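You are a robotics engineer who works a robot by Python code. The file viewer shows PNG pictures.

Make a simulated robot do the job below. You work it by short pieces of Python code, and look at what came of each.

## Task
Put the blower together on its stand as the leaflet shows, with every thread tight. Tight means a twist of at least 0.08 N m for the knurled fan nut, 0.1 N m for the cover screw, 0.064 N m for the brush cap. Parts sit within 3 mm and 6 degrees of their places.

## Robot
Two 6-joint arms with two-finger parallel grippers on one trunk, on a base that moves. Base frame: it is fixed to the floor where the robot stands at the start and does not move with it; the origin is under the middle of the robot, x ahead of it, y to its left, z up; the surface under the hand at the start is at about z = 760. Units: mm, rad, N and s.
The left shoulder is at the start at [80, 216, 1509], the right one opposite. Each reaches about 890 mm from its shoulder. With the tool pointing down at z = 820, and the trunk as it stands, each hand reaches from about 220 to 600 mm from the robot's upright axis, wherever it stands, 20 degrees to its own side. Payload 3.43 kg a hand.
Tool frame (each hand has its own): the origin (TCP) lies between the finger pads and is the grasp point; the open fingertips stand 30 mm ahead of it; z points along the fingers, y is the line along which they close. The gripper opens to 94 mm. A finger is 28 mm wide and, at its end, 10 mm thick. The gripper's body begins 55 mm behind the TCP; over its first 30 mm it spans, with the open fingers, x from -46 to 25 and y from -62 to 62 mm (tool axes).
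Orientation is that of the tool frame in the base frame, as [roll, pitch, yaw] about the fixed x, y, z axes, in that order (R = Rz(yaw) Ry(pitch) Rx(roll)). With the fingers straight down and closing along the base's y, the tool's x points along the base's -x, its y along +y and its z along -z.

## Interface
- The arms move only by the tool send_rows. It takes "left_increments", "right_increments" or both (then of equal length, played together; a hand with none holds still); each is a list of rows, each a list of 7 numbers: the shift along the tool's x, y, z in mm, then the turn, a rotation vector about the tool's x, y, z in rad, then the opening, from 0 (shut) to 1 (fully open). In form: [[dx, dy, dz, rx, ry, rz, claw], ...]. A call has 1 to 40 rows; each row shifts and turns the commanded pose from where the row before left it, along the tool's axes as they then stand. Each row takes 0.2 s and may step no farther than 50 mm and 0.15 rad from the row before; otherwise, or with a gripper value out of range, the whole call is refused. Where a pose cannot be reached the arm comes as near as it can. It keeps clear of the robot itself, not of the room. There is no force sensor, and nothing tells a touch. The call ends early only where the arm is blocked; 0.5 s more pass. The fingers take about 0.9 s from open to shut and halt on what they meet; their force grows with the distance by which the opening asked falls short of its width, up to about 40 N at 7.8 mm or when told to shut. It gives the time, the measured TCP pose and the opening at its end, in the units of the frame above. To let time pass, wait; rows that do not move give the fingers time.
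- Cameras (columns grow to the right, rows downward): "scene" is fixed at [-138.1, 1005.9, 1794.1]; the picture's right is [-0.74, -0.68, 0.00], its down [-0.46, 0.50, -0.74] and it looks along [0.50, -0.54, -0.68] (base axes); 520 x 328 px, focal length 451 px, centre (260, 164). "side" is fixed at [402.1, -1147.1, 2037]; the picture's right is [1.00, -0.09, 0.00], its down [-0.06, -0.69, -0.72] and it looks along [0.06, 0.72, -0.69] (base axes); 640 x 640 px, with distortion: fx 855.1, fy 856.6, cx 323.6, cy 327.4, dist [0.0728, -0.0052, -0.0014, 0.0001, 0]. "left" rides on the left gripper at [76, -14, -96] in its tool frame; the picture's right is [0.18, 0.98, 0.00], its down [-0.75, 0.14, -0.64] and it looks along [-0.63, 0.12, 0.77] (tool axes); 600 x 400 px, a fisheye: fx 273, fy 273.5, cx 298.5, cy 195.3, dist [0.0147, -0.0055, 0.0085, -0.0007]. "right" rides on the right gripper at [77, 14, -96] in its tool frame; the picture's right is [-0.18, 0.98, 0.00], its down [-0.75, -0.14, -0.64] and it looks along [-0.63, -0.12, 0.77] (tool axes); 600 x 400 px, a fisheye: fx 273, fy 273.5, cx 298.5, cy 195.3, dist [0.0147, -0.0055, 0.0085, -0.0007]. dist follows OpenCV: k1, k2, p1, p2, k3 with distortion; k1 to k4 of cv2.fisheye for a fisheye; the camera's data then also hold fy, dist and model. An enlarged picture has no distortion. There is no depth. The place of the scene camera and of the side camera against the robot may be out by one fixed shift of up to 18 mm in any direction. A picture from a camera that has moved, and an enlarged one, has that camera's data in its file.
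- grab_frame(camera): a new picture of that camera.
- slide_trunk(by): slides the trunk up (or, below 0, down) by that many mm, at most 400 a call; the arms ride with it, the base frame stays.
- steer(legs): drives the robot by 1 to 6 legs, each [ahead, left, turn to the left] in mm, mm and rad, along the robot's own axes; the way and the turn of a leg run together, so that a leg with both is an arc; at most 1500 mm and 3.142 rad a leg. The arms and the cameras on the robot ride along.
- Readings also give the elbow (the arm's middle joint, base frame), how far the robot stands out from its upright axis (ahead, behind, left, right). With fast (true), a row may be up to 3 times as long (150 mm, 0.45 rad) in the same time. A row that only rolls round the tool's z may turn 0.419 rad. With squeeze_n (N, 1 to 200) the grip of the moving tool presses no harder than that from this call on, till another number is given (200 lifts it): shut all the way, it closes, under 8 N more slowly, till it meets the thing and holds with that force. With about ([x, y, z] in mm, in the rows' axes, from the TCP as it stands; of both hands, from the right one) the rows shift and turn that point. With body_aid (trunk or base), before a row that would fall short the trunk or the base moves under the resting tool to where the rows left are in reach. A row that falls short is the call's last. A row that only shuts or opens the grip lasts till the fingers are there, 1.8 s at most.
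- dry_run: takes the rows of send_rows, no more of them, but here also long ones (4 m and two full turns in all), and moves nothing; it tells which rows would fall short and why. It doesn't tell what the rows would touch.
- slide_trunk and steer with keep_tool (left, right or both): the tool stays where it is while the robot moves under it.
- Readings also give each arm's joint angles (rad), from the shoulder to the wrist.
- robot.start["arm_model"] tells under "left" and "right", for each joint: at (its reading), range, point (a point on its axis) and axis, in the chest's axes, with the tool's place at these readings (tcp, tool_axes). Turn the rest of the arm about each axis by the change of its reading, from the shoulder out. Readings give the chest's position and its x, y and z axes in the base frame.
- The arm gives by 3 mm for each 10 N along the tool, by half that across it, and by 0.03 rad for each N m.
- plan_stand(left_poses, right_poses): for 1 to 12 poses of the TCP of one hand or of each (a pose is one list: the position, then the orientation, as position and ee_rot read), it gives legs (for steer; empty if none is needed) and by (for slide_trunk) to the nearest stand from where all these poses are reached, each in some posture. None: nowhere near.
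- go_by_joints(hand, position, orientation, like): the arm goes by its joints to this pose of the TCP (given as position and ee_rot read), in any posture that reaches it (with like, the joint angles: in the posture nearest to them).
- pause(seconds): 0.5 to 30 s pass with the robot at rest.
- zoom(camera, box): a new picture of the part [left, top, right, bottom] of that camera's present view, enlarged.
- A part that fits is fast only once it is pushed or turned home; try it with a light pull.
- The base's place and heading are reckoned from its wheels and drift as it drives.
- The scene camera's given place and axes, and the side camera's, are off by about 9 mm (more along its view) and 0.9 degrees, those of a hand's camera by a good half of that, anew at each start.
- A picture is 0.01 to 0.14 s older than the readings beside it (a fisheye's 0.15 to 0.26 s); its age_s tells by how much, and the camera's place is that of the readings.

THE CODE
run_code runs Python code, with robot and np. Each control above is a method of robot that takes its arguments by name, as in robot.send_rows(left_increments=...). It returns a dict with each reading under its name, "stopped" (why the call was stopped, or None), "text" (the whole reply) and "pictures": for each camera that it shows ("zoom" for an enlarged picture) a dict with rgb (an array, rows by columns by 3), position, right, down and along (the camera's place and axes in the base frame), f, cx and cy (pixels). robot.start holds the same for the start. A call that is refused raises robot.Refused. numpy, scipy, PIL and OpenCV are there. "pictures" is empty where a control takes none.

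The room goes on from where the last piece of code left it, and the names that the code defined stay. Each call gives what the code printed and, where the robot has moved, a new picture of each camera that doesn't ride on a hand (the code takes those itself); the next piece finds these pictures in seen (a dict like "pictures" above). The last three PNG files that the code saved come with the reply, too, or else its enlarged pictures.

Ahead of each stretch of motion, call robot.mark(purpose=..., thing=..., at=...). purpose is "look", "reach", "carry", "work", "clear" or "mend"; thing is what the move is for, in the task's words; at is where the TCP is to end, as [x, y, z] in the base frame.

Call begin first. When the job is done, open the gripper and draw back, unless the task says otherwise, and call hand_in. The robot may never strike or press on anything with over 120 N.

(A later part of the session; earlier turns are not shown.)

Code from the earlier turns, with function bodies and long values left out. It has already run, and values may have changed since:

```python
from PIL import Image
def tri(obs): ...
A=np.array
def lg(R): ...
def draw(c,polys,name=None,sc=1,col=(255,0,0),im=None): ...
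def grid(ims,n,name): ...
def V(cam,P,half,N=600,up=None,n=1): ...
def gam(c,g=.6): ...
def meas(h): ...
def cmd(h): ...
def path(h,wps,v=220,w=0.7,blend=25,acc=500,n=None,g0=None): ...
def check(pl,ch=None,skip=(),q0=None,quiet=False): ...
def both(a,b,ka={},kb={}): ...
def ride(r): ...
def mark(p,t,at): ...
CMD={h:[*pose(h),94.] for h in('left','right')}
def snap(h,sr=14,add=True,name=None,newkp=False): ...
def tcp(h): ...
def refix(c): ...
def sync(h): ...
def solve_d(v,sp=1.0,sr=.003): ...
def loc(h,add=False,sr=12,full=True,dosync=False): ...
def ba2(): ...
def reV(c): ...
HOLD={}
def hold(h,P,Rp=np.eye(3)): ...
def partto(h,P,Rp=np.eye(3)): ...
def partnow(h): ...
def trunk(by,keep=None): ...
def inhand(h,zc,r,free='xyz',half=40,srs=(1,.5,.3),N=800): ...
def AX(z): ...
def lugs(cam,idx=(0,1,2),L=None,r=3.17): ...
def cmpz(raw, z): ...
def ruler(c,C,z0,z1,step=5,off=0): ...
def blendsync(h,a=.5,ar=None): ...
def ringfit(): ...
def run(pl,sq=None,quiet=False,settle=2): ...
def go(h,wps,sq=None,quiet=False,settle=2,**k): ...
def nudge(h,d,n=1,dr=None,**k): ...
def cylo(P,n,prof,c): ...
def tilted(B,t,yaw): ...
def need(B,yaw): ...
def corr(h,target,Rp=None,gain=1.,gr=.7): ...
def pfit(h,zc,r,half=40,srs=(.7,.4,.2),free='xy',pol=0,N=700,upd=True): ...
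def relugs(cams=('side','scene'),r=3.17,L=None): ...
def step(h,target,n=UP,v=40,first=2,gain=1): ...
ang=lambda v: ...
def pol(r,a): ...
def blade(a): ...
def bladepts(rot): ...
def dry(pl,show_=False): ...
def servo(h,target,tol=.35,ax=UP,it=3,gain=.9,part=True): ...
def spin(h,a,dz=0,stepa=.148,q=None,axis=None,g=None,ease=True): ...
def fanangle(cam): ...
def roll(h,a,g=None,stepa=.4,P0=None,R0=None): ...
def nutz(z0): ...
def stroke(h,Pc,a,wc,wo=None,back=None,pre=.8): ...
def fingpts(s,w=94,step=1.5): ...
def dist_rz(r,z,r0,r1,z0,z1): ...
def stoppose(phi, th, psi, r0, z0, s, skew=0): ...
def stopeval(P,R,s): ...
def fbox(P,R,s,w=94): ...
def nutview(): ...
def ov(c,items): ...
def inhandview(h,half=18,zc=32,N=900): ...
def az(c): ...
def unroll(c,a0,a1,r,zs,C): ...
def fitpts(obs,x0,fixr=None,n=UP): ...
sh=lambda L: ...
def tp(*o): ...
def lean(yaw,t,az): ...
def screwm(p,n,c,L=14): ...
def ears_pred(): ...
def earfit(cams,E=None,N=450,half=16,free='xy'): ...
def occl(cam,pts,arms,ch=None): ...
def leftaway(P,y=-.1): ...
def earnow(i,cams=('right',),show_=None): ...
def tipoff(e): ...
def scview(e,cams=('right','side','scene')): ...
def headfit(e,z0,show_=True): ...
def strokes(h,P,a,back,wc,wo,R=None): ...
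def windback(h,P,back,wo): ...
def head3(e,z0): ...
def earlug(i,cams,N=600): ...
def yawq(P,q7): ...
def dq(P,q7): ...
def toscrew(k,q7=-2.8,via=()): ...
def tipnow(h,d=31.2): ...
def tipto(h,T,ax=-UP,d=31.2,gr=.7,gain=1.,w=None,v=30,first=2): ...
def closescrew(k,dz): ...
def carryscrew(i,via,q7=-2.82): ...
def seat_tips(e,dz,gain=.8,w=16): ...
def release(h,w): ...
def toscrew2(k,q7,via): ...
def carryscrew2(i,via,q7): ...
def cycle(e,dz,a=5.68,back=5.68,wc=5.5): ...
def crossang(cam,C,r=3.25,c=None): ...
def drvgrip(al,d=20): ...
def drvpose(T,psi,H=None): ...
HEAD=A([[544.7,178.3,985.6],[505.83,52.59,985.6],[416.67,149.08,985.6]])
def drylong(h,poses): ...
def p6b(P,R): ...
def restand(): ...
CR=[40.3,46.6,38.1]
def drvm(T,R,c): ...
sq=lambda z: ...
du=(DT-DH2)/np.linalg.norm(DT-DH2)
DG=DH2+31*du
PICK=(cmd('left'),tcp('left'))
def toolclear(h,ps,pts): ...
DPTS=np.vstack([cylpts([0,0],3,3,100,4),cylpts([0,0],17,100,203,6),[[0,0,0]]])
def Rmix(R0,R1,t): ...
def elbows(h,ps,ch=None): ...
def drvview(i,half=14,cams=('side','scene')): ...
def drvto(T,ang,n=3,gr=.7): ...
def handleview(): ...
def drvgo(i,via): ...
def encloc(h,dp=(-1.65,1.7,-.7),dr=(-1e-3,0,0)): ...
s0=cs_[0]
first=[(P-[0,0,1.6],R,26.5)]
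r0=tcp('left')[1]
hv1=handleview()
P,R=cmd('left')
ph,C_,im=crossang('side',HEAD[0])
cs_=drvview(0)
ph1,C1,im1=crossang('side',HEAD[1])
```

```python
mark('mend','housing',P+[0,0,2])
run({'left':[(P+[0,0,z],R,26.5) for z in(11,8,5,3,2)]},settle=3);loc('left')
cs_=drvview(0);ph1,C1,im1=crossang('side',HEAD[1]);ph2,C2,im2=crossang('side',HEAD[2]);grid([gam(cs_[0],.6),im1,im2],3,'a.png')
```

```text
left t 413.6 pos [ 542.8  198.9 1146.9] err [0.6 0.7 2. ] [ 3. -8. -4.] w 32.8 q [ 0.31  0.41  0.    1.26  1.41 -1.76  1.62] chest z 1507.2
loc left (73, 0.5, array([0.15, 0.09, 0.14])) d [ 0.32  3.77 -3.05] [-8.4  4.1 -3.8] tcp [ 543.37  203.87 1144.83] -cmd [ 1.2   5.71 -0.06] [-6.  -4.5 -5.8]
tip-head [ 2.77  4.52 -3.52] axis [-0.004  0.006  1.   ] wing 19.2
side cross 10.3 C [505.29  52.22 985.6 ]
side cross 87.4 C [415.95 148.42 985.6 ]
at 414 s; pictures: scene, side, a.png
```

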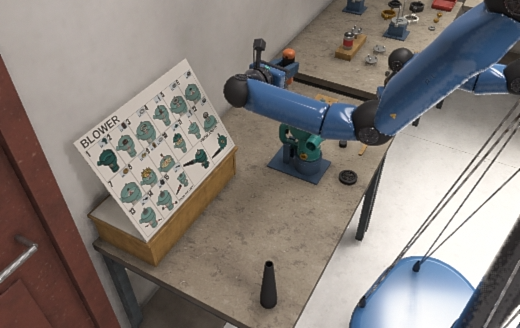

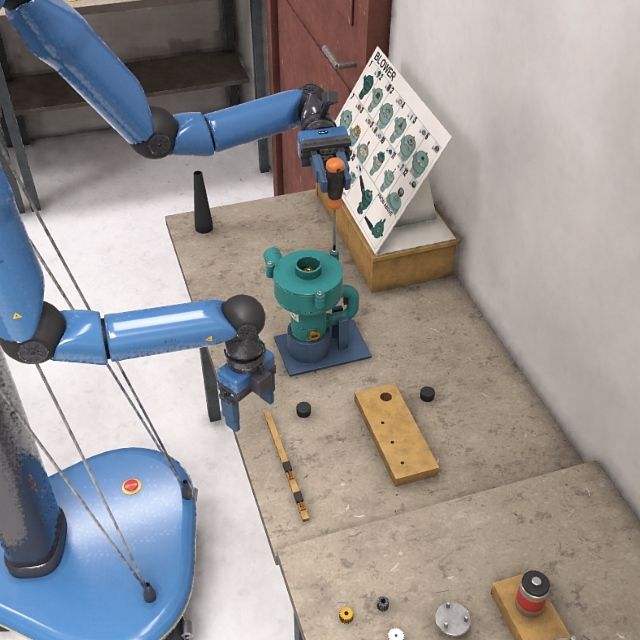

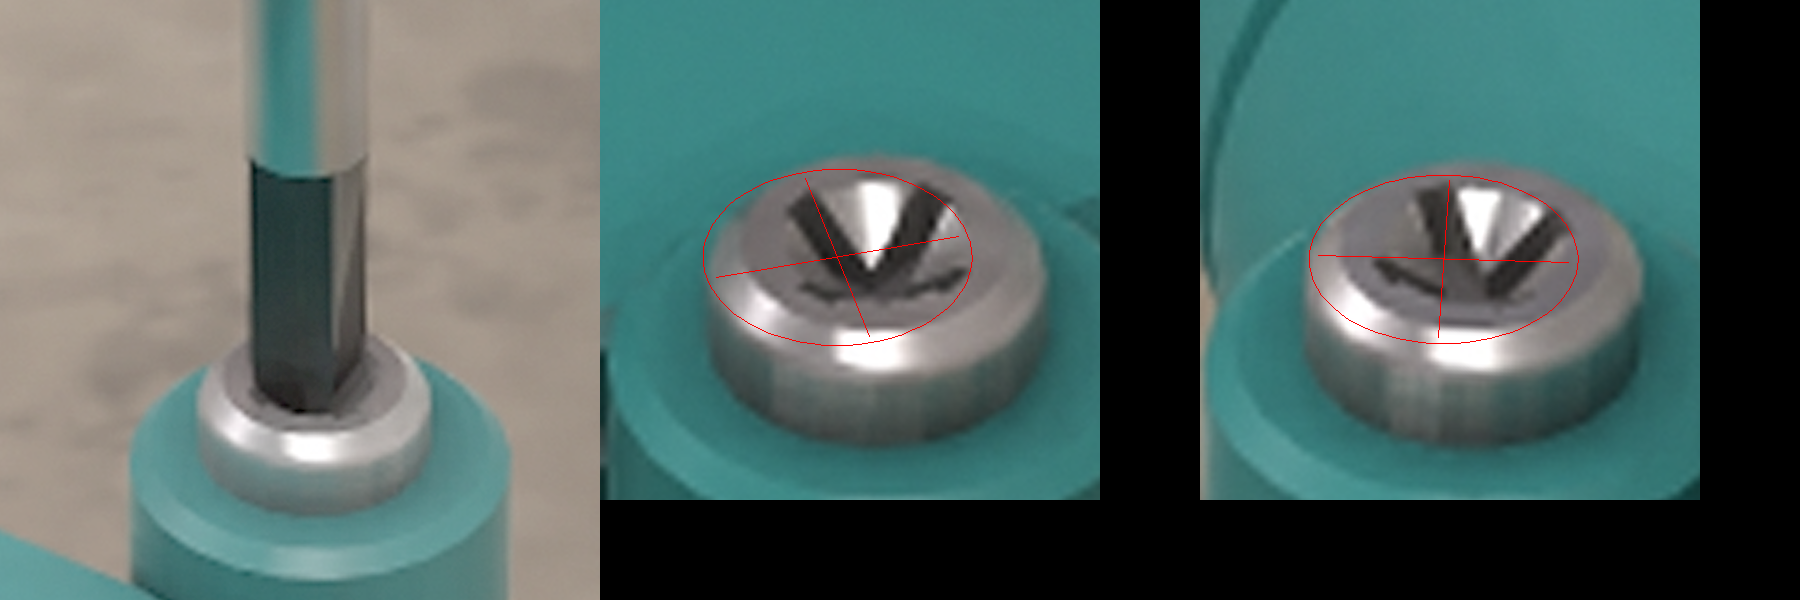

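```python
P,R=cmd('left');mark('clear','cover screw',P+[0,0,10])
run({'left':[(P+[0,0,z],R,26.5) for z in(1.5,3.5,6)]},settle=3);loc('left')
cs_=drvview(0);ph0,C0_,im0=crossang('side',HEAD[0]+[.7,.2,0]);ph1,C1,im1=crossang('side',HEAD[1]+[.8,.2,0]);grid([gam(cs_[0],.6),im0,im1],3,'a.png')
```

```text
left t 414.9 pos [ 543.2  197.6 1149. ] err [ 1.  -0.6 -1.9] [-5.  1. -3.] w 32.8 q [ 0.31  0.41  0.    1.27  1.41 -1.76  1.64] chest z 1506.6
loc left (146, 0.25, array([0.18, 0.14, 0.17])) d [-2.57  1.85 -1.79] [-4.5 -1.1 -1. ] tcp [ 541.27  199.28 1148.85] -cmd [-0.9   1.12 -2.04] [-7.2  2.2 -4.2]
tip-head [-0.4  -0.27  0.5 ] axis [0.002 0.007 1.   ] wing 19.3
side cross 9.8 C [545.07 178.63 985.6 ]
side cross 46.9 C [506.51  52.92 985.6 ]
at 415 s; pictures: scene, side, a.png
```

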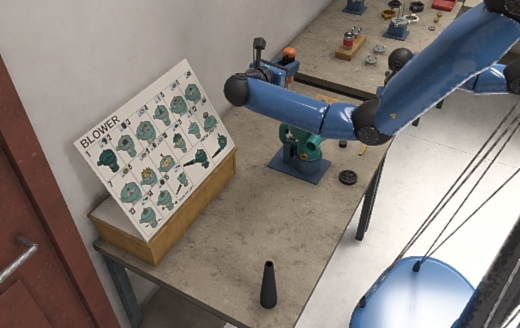

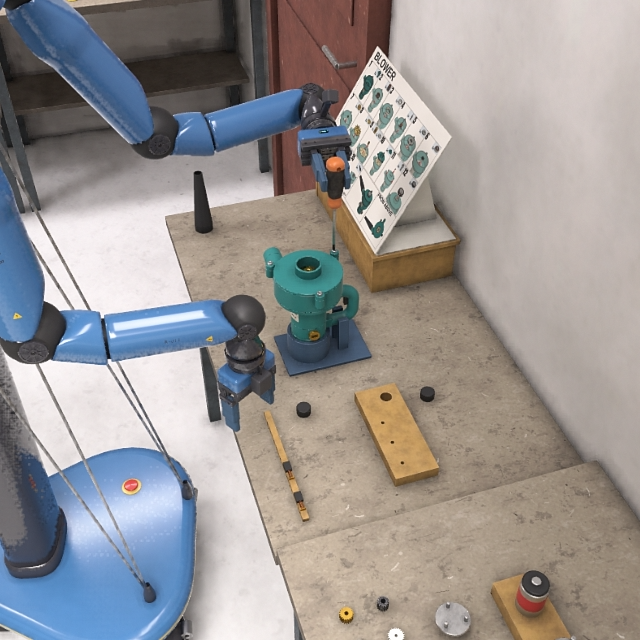

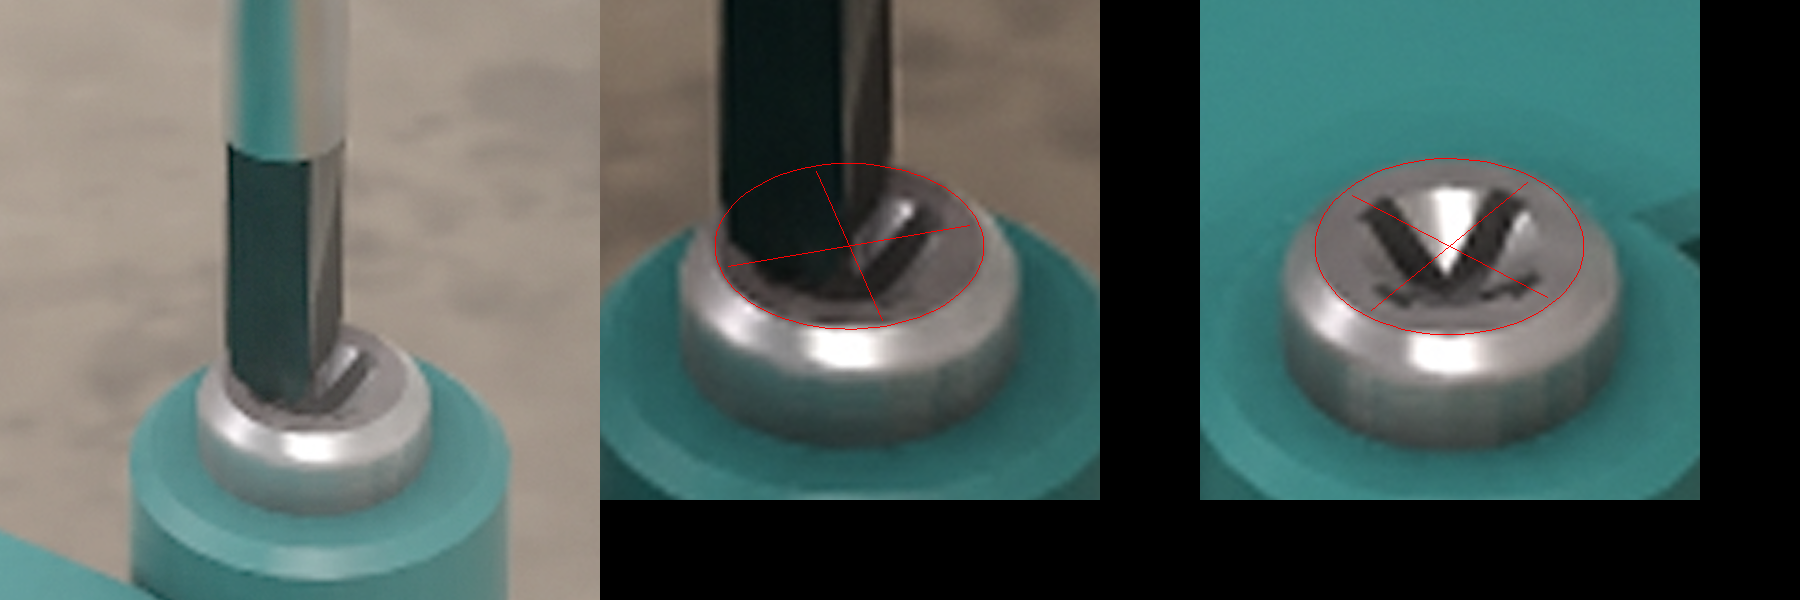

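```python
HEAD[1]=C1;CR[1]=46.9;HEAD[0]=C0_
cs_=drvgo(1,[[545,177,998],[535,130,1004],[515,75,1002]])
ph0,C0_,im0=crossang('side',HEAD[0]);ph2,C2,im2=crossang('side',HEAD[2]+[.8,.2,0]);o=Image.new('RGB',(1800,1100));o.paste(Image.open('a.png'),(0,0));o.paste(im0,(0,600));o.paste(im2,(600,600));o.save('a.png')
```

```text
left rows 8 ikerr (0.0, 7) margin (0.37, 5) dq 0.14 q [-0.04 -0.06  0.    1.9   1.16 -0.98  2.02] {}
{'housing': np.float64(11.5)}
left t 417.6 pos [ 494.5   67.6 1155. ] err [ 0.4 -1.4  1.5] [5. 0. 1.] w 32.8 q [-0.05 -0.06  0.    1.9   1.15 -0.98  2.02] chest z 1506.6
loc left (128, 0.25, array([0.19, 0.19, 0.14])) d [-4.02  0.13 -0.95] [ 1.2 -1.3  0.4] tcp [ 492.21   68.65 1154.07] -cmd [-1.84 -0.35  0.58] [ 2.5 -1.9  3. ]
tip-head [-1.49  0.1   5.57] axis [-0.002 -0.003  1.   ] wing 48.6
side cross 23.0 C [545.07 178.65 985.6 ]
side cross 22.7 C [416.85 149.15 985.6 ]
at 418 s; pictures: scene, side, a.png
```

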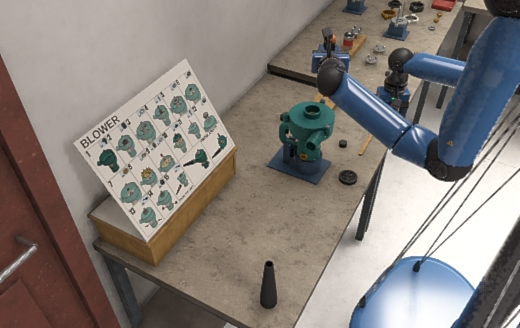

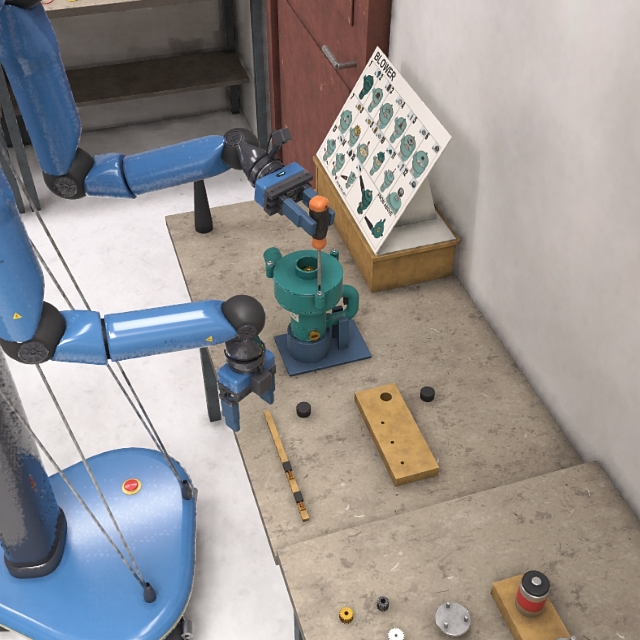

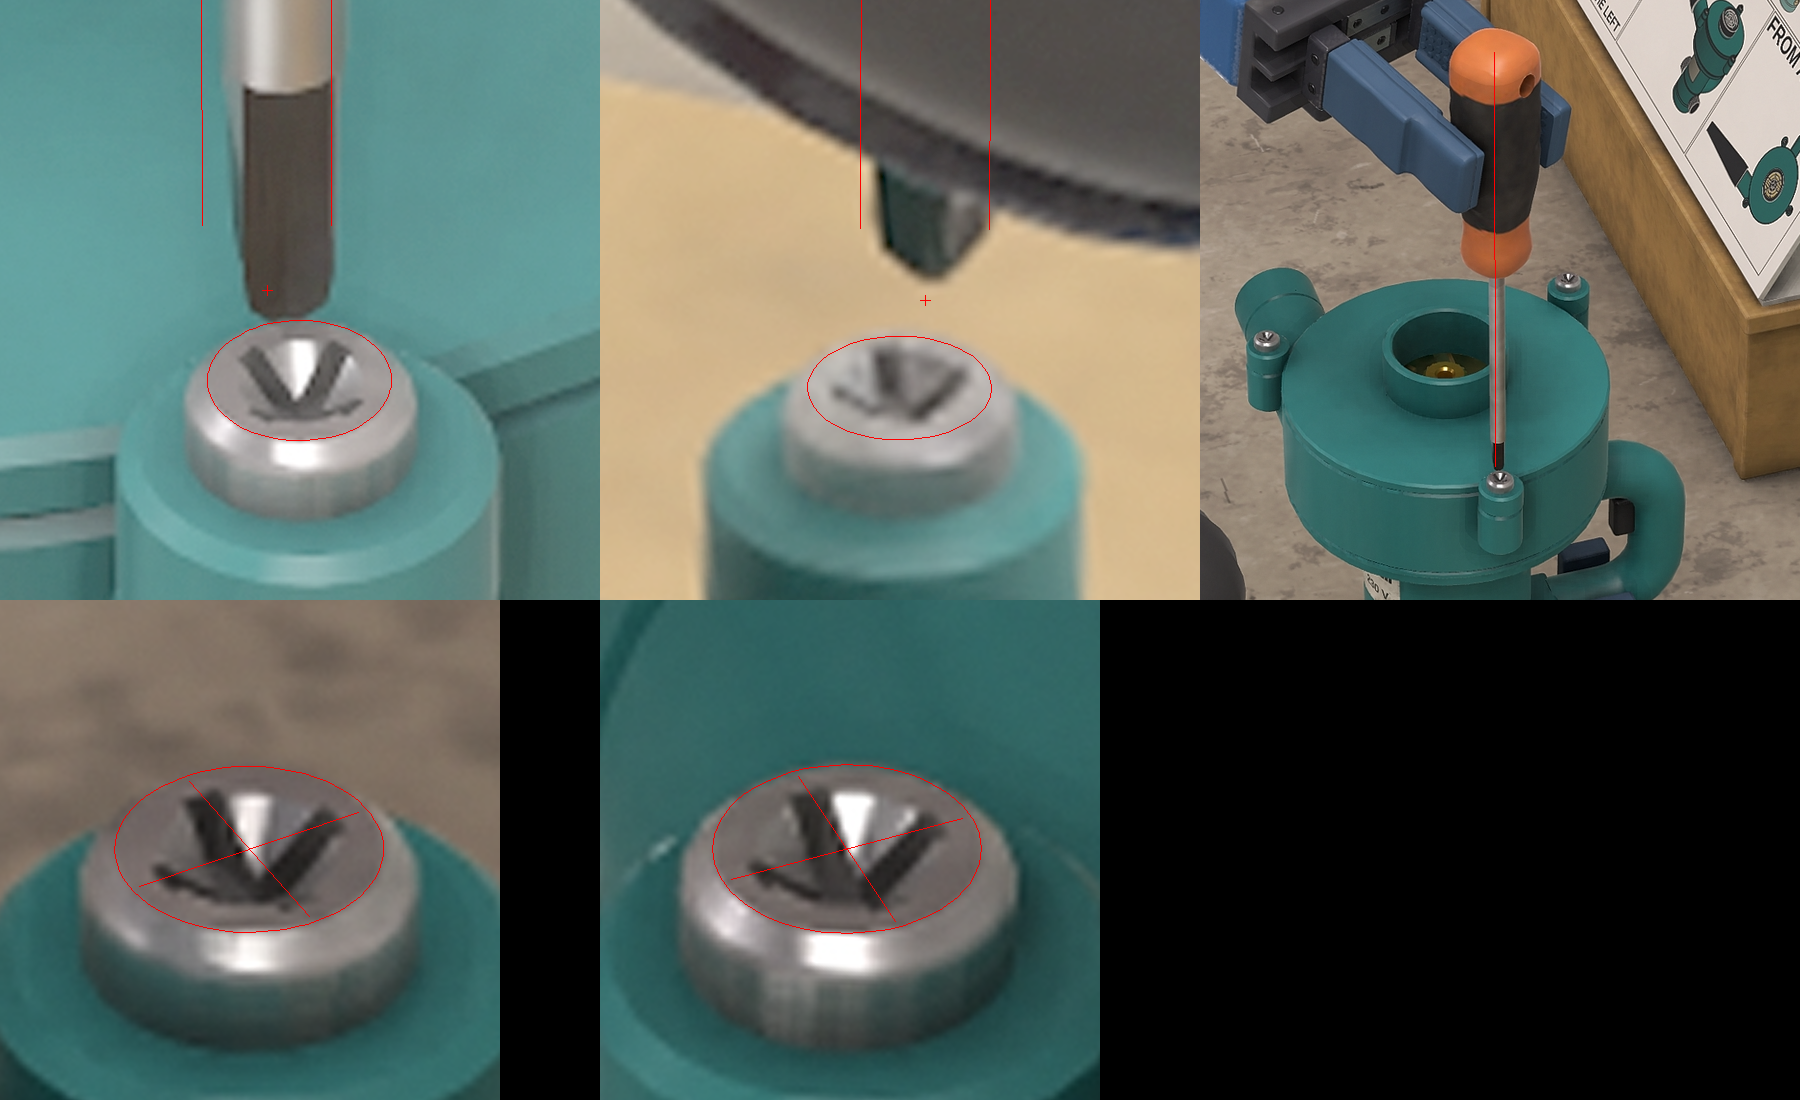

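```python
Tt,er=tri([(cs_[0],(286,318)),(cs_[1],(330,281))]);T,Rp=partnow('left');print((Tt-T).round(2),er,(Tt-HEAD[1]).round(2));hold('left',Tt,Rp)
d=Tt-HEAD[1];P,R=cmd('left');P=P-[d[0],d[1],0];mark('work','cover screw',P-[0,0,9])
run({'left':[(P-[0,0,z],R,26.5) for z in(1,d[2]-1.5,d[2]+1,d[2]+2.6,d[2]+4.0)]},settle=3);loc('left');cs_=drvview(1)
```

```text
[ 0.79 -1.72 -0.22] [0.06259041108685504, 0.0625904110869242] [-0.7  -1.62  5.35]
hold left [-156.69    0.66   50.44] [ 0.985 -0.003 -0.175]
left t 419.2 pos [ 495.6   68.9 1146.1] err [ 0.8 -1.7  2. ] [ 2. -2.  4.] w 32.8 q [-0.04 -0.06  0.    1.87  1.18 -0.97  1.99] chest z 1508.1
loc left (130, 0.25, array([0.17, 0.18, 0.14])) d [-3.82  0.4  -1.18] [-1.4 -3.1  0.1] tcp [ 492.74   70.52 1145.29] -cmd [-2.02 -0.1   1.15] [-0.4 -4.4  3.4]
tip-head [ 0.25 -0.22 -3.35] axis [-0.004  0.     1.   ] wing 48.6
at 419 s; pictures: scene, side, a.png
```

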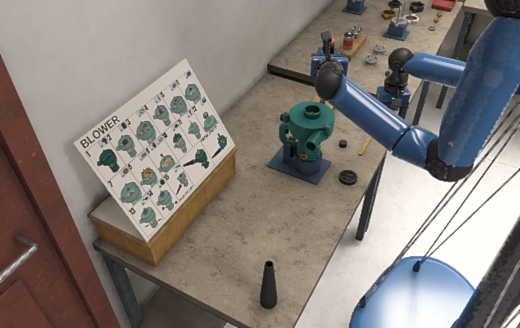

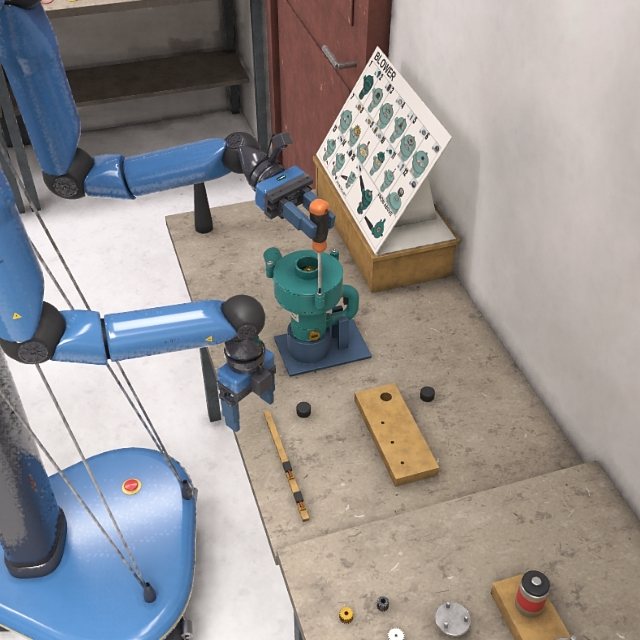

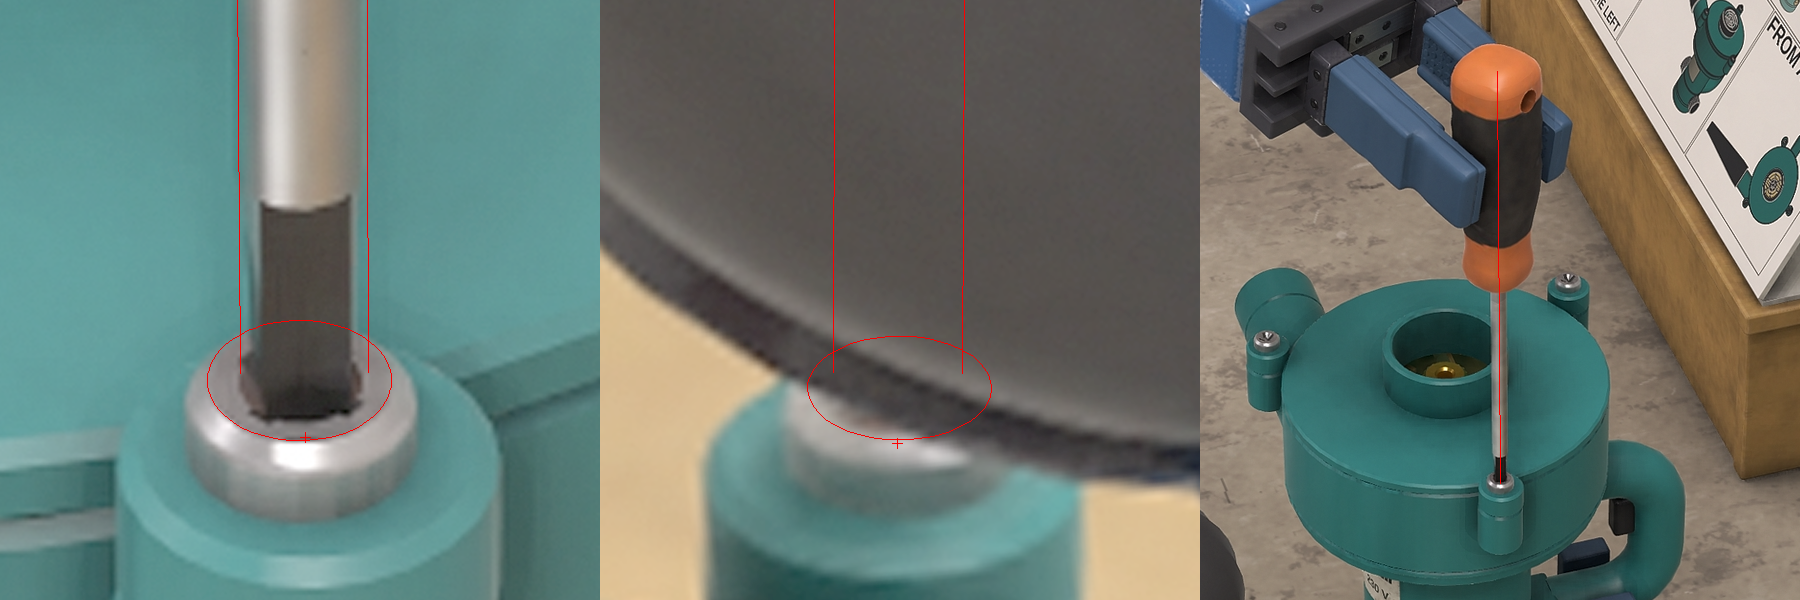

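```python
s0=cs_[0];P,R=cmd('left')
run({'left':[(P-[0,0,1.3],R,26.5)]+[(p-[0,0,1.3],r,g) for p,r,g in spin('left',-np.radians(26),stepa=.065)]},settle=4);loc('left');r0=tcp('left')[1];cs_=drvview(1);hv1=handleview()
grid([gam(s0,.6),gam(cs_[0],.6),hv1],3,'a.png')
```

```text
left t 421.7 pos [ 505.2   72.8 1144. ] err [ 1.3 -1.9  1.2] [-0.  4. 10.] w 32.8 q [ 0.06  0.19  0.    1.57  1.37 -1.48  1.78] chest z 1507.9
loc left (148, 0.23, array([0.17, 0.21, 0.14])) d [-3.62  1.32 -2.16] [-1.2 -1.7  0.3] tcp [ 502.76   75.04 1145.04] -cmd [-1.14  0.42  2.2 ] [-3.8  1.2  8.3]
tip-head [ 0.32 -0.26 -3.58] axis [0.001 0.004 1.   ] wing 22.9
at 422 s; pictures: scene, side, a.png
```

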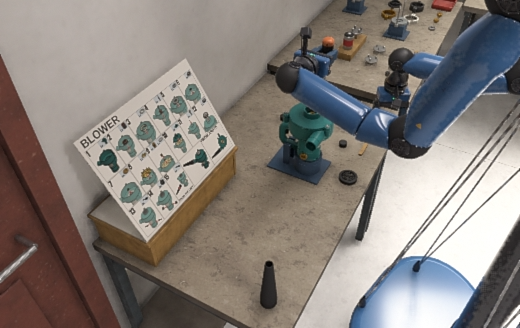

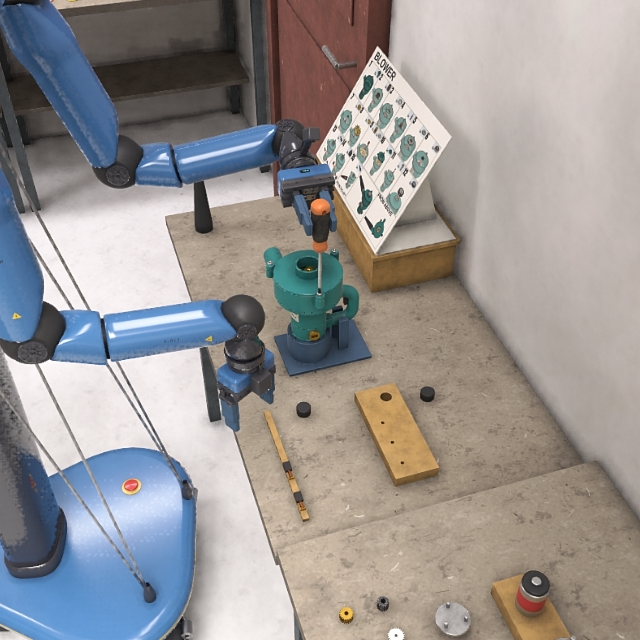

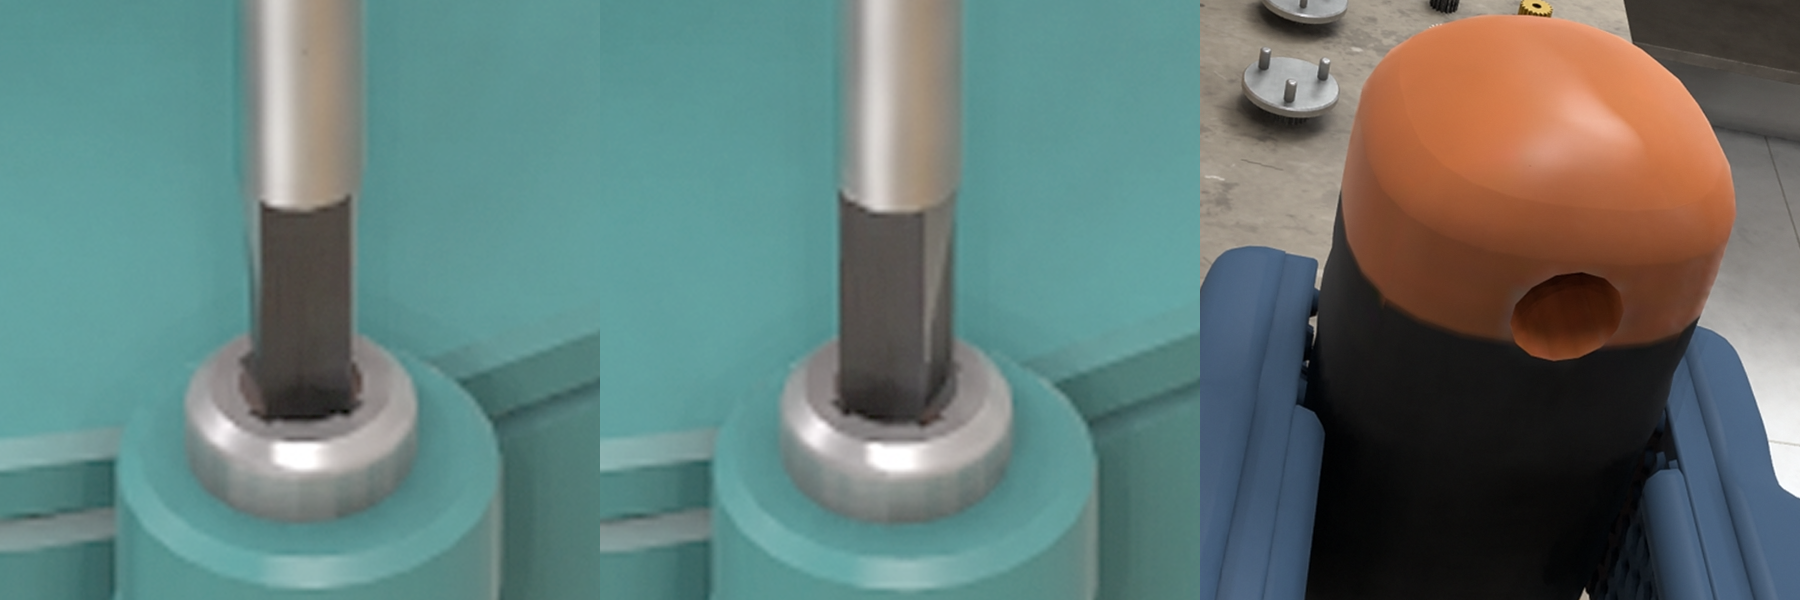

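```python
run({'left':spin('left',-np.radians(3.3),stepa=.06)},settle=3,quiet=True);loc('left');r0=tcp('left')[1];e0=lg(r0@cmd('left')[1].T)
a=spin('left',np.radians(1.2),stepa=.06,dz=1.5);P,R,g=a[-1]
mark('clear','cover screw',P+[0,0,10])
run({'left':a+[(P,R,g)]+[(P+[0,0,z],R,g) for z in(1.5,4,7)]},settle=3);loc('left');print('wind-up was',((e0-lg(tcp('left')[1]@cmd('left')[1].T))*1e3).round(1))
cs_=drvview(1)
```

```text
loc left (142, 0.24, array([0.17, 0.21, 0.13])) d [-1.7   1.31 -1.8 ] [-0.9  0.6  0.6] tcp [ 503.55   74.55 1144.58] -cmd [-1.62 -0.27  1.74] [-1.8  0.9 14.4]
left t 424.3 pos [ 506.9   73.4 1151.7] err [ 2.2 -1.4  0.4] [-2.  1.  4.] w 32.8 q [ 0.06  0.22  0.    1.55  1.38 -1.52  1.78] chest z 1507.8
loc left (148, 0.23, array([0.18, 0.22, 0.16])) d [-4.45  0.12 -2.21] [-0.5 -2.7 -1.7] tcp [ 503.38   74.5  1150.22] -cmd [-1.33 -0.26 -1.12] [-1.  -1.1  0.9]
wind-up was [-0.9  2.  13.5]
tip-head [ 0.36 -0.51  1.54] axis [-0.001  0.001  1.   ] wing 20.4
at 424 s; pictures: scene, side, a.png
```

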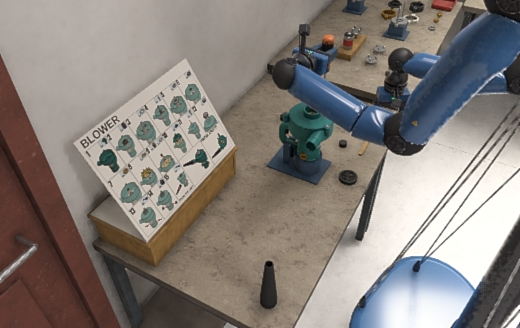

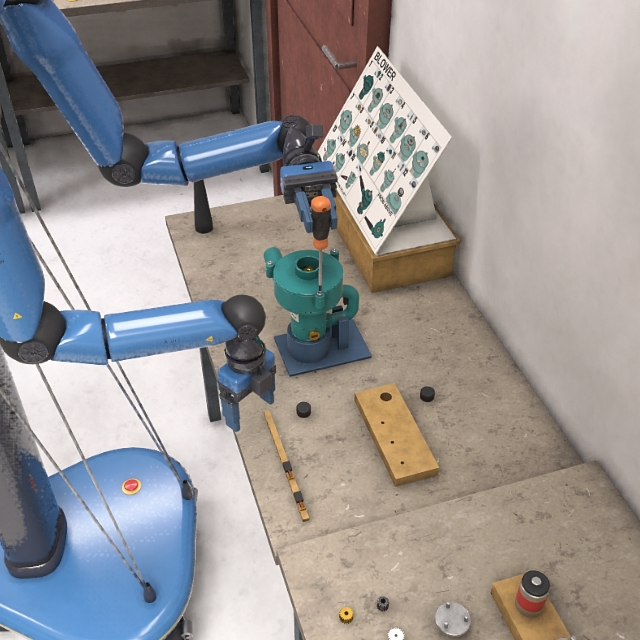

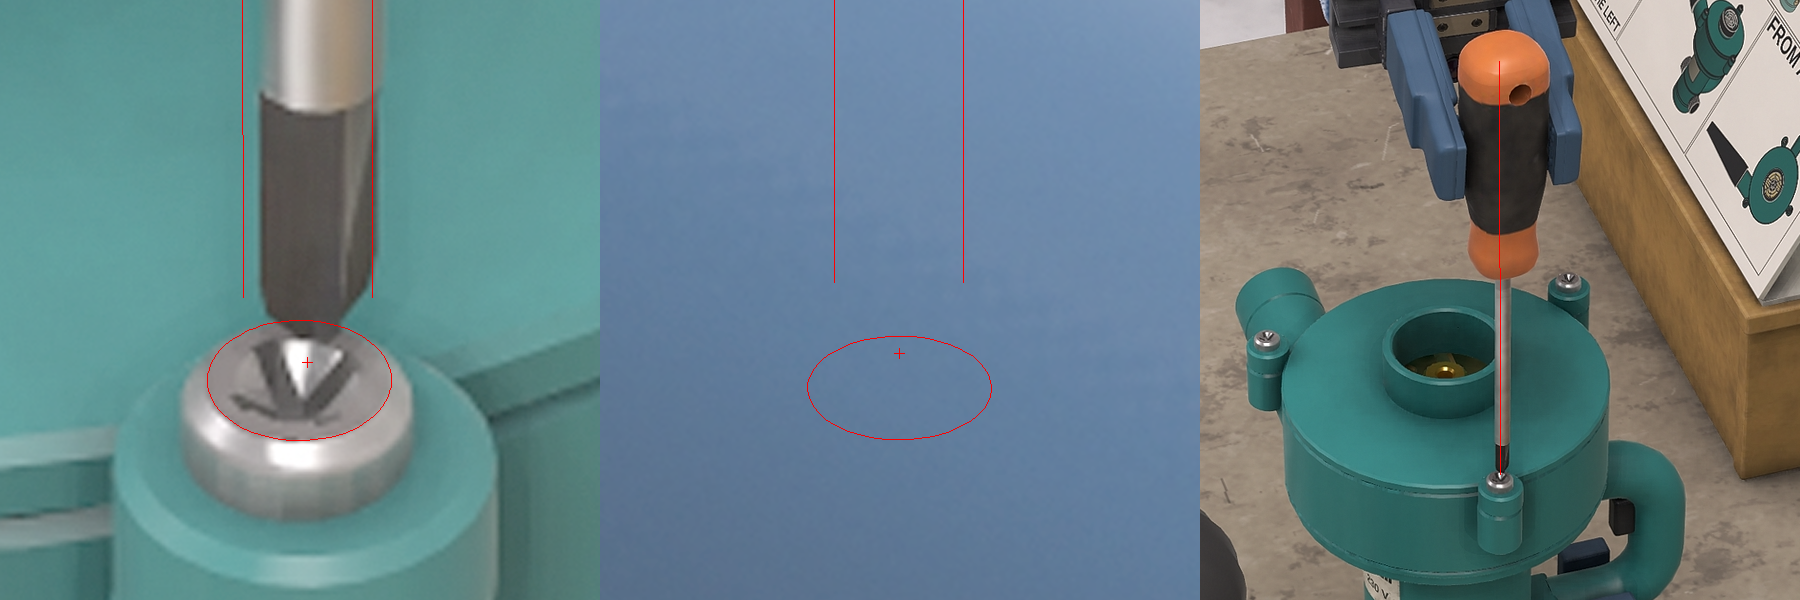

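```python
blendsync('left',.5,.5);P,R=cmd('left');(Pp,Rp_),(Pt,Rt_)=PICK
q,Q=HOLD['left']
Ra=Rmix(R,Rt_,.1);wp=[(P+[0,0,16],None,None),(A([452,100,1012.])-Ra@q,Ra,None),(A([385,215,1120.]),Rmix(R,Rt_,.4),None),(A([340,272,935.]),Rmix(R,Rt_,.8),None),(Pt+[-5,6,34],Rt_,None),(Pt+[0,0,7],None,None)]
pl={'left':path('left',wp,v=200,blend=15)};check(pl);print(toolclear('left',pl['left'][1:],DPTS),min(np.hypot(*e_[:2]) for e_ in elbows('left',pl['left'])))
mark('carry','screwdriver',Pt)
run(pl,settle=3);loc('left');print(tcp('left')[0]-Pt,(lg(tcp('left')[1]@Rt_.T)*1e3).round(1))
ims=[crossang('side',HEAD[i]+([.8,.2,0] if i==2 else 0))[2] for i in range(3)]
T,Rp=partnow('left');c=V('scene',T,14,500,up=[0,0,1]);ims.append(draw(c,drvm(T,Rp,c)[1:3]+[T[None]]));print(T);grid(ims,2,'a.png')
```

```text
left rows 16 ikerr (3.0, 6) margin (0.0, 5) dq 0.16 q [-0.09 -0.06  0.    1.29 -0.12 -1.27  1.92] {'housing': (11, 14), 'table': (10, 15)}
{'housing': np.float64(15.8), 'table': np.float64(-0.7)} 219.27152117865194
left t 428.4 pos [340.  240.  802.8] err [ 0.2 -0.3  2.1] [ 5.  3. -1.] w 32.8 q [-0.09 -0.06  0.    1.31 -0.12 -1.29  1.92] chest z 1507.8
loc left (104, 0.14, array([0.03, 0.04, 0.05])) d [-1.65 -1.03  1.02] [ 0.3 -2.   0.8] tcp [338.64 239.63 805.08] -cmd [-1.14 -0.66  4.4 ] [ 3.4  0.8 -1.2]
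[-1.143 -0.662 11.398] [ 3.4  0.8 -1.2]
side cross 17.8 C [545.24 178.46 985.6 ]
side cross 23.9 C [506.35  52.88 985.6 ]
side cross 22.0 C [416.95 149.37 985.6 ]
[302.625 397.252 774.191]
at 428 s; pictures: scene, side, a.png
```

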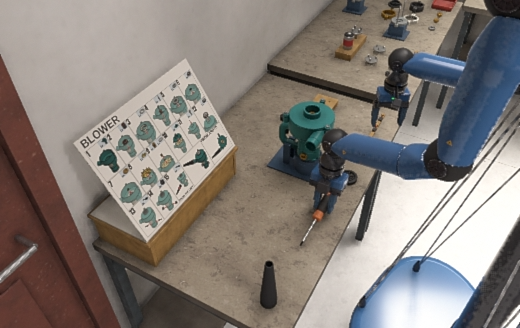

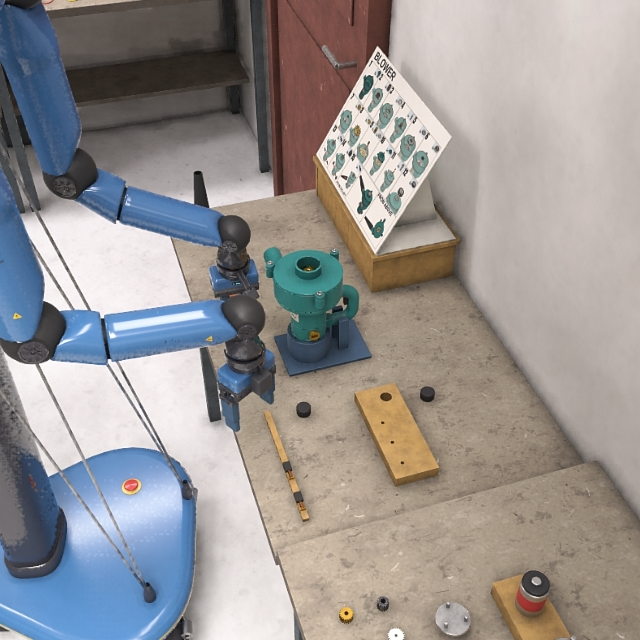

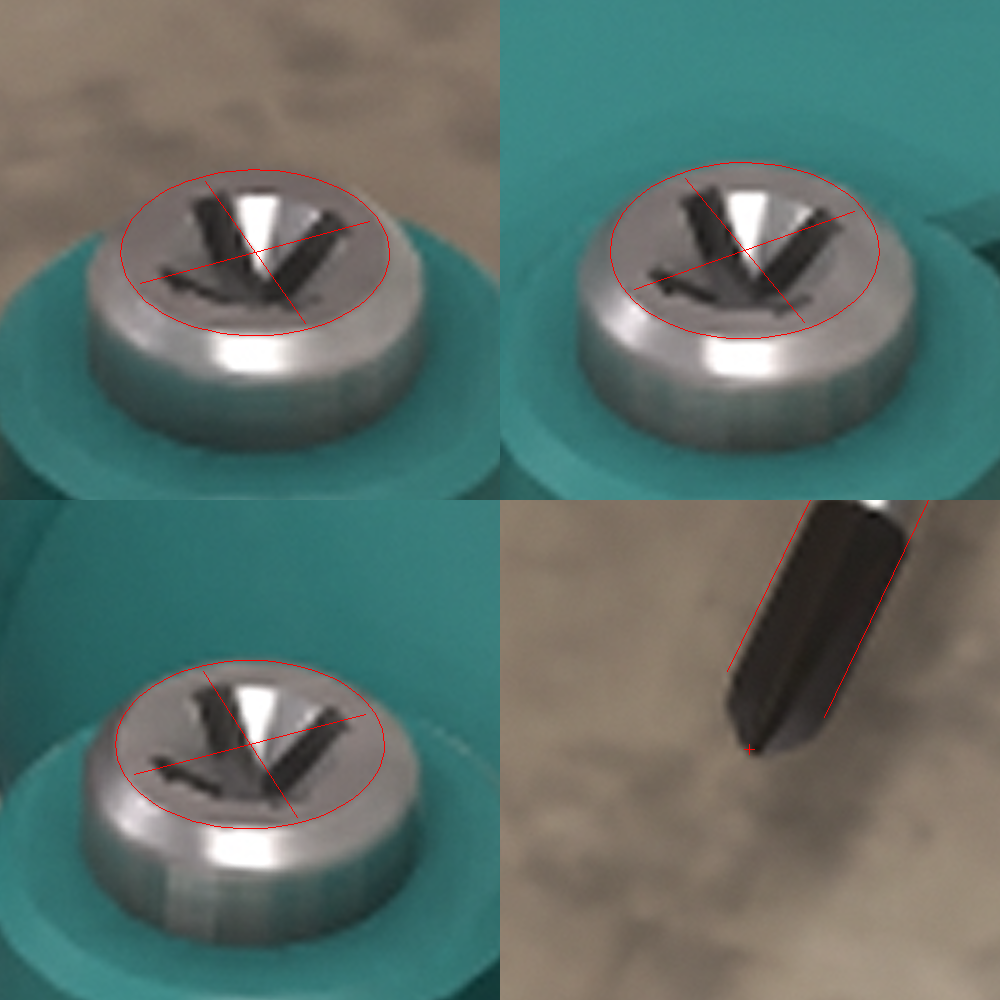

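```python
P,R=cmd('left');P1=P+[1,.6,-10.9]
a=path('left',[(P1,None,None)],v=35,blend=1)
run({'left':a+[(P1,R,26.5),(P1,R,38),(P1,R,52)]});loc('left')
g0=A([361,81,774.]);cs_=[V(c,g0,45,600,up=[0,0,1] if c!='right' else None) for c in('side','scene','right')]
grid([gam(c,.55) for c in cs_]+[V('scene',DG+du*50,110,600,up=[0,0,1])],3,'a.png')
```

```text
left t 430.4 pos [342.7 240.3 793.3] err [ 1.9 -0.5  3.5] [ 1. -1.  1.] w 52.2 q [-0.09 -0.04  0.    1.25 -0.12 -1.24  1.92] chest z 1508.2
loc left (89, 0.11, array([0.03, 0.04, 0.05])) d [-1.23 -1.36 -0.78] [-0.8  0.8  0. ] tcp [340.72 239.83 793.02] -cmd [-0.06 -1.06  3.24] [ 1.6 -2.4  1.3]
at 430 s; pictures: scene, side, a.png
```

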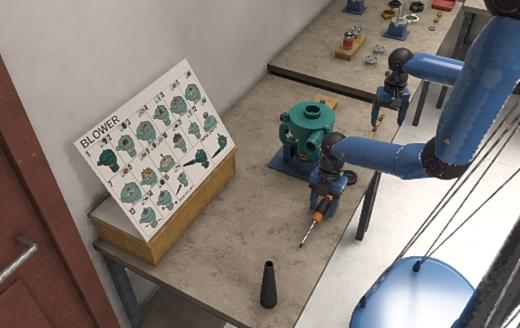

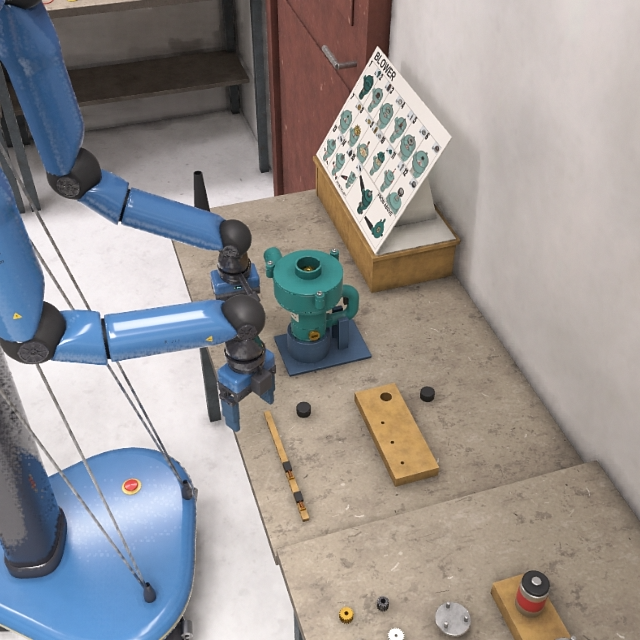

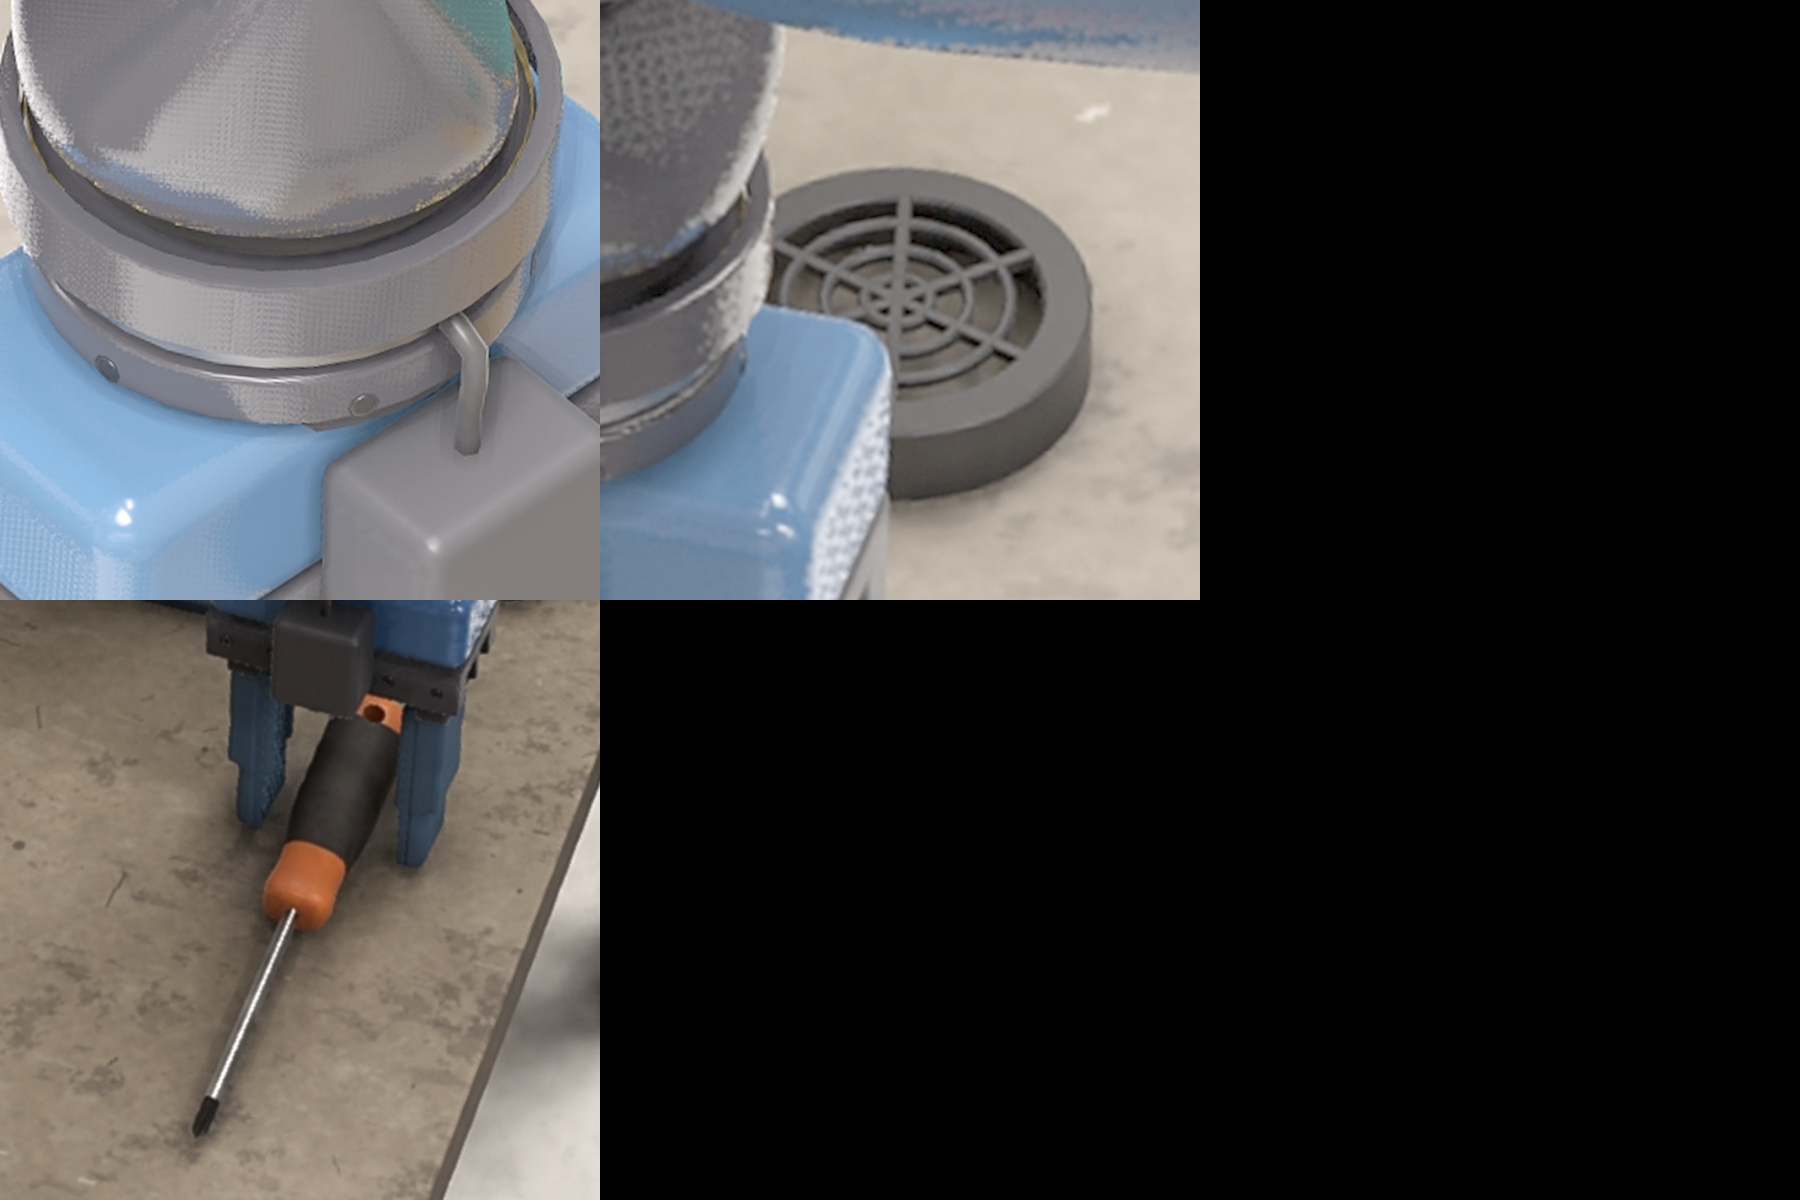

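```python
import inspect
a=robot.grab_frame(camera='scene')['pictures']['scene'];b=robot.grab_frame(camera='side')['pictures']['side']
ia=Image.fromarray(a['rgb']).resize((1040,656),Image.BICUBIC)
grid([ia,Image.fromarray(b['rgb'])],2,'a.png')
c=V('side',[660,480,950],330,1400);Image.fromarray(c['rgb']).save('b.png')
c=V('scene',[660,480,950],300,1400);Image.fromarray(c['rgb']).save('c.png')
```

```text
at 430 s; pictures: b.png, c.png
```

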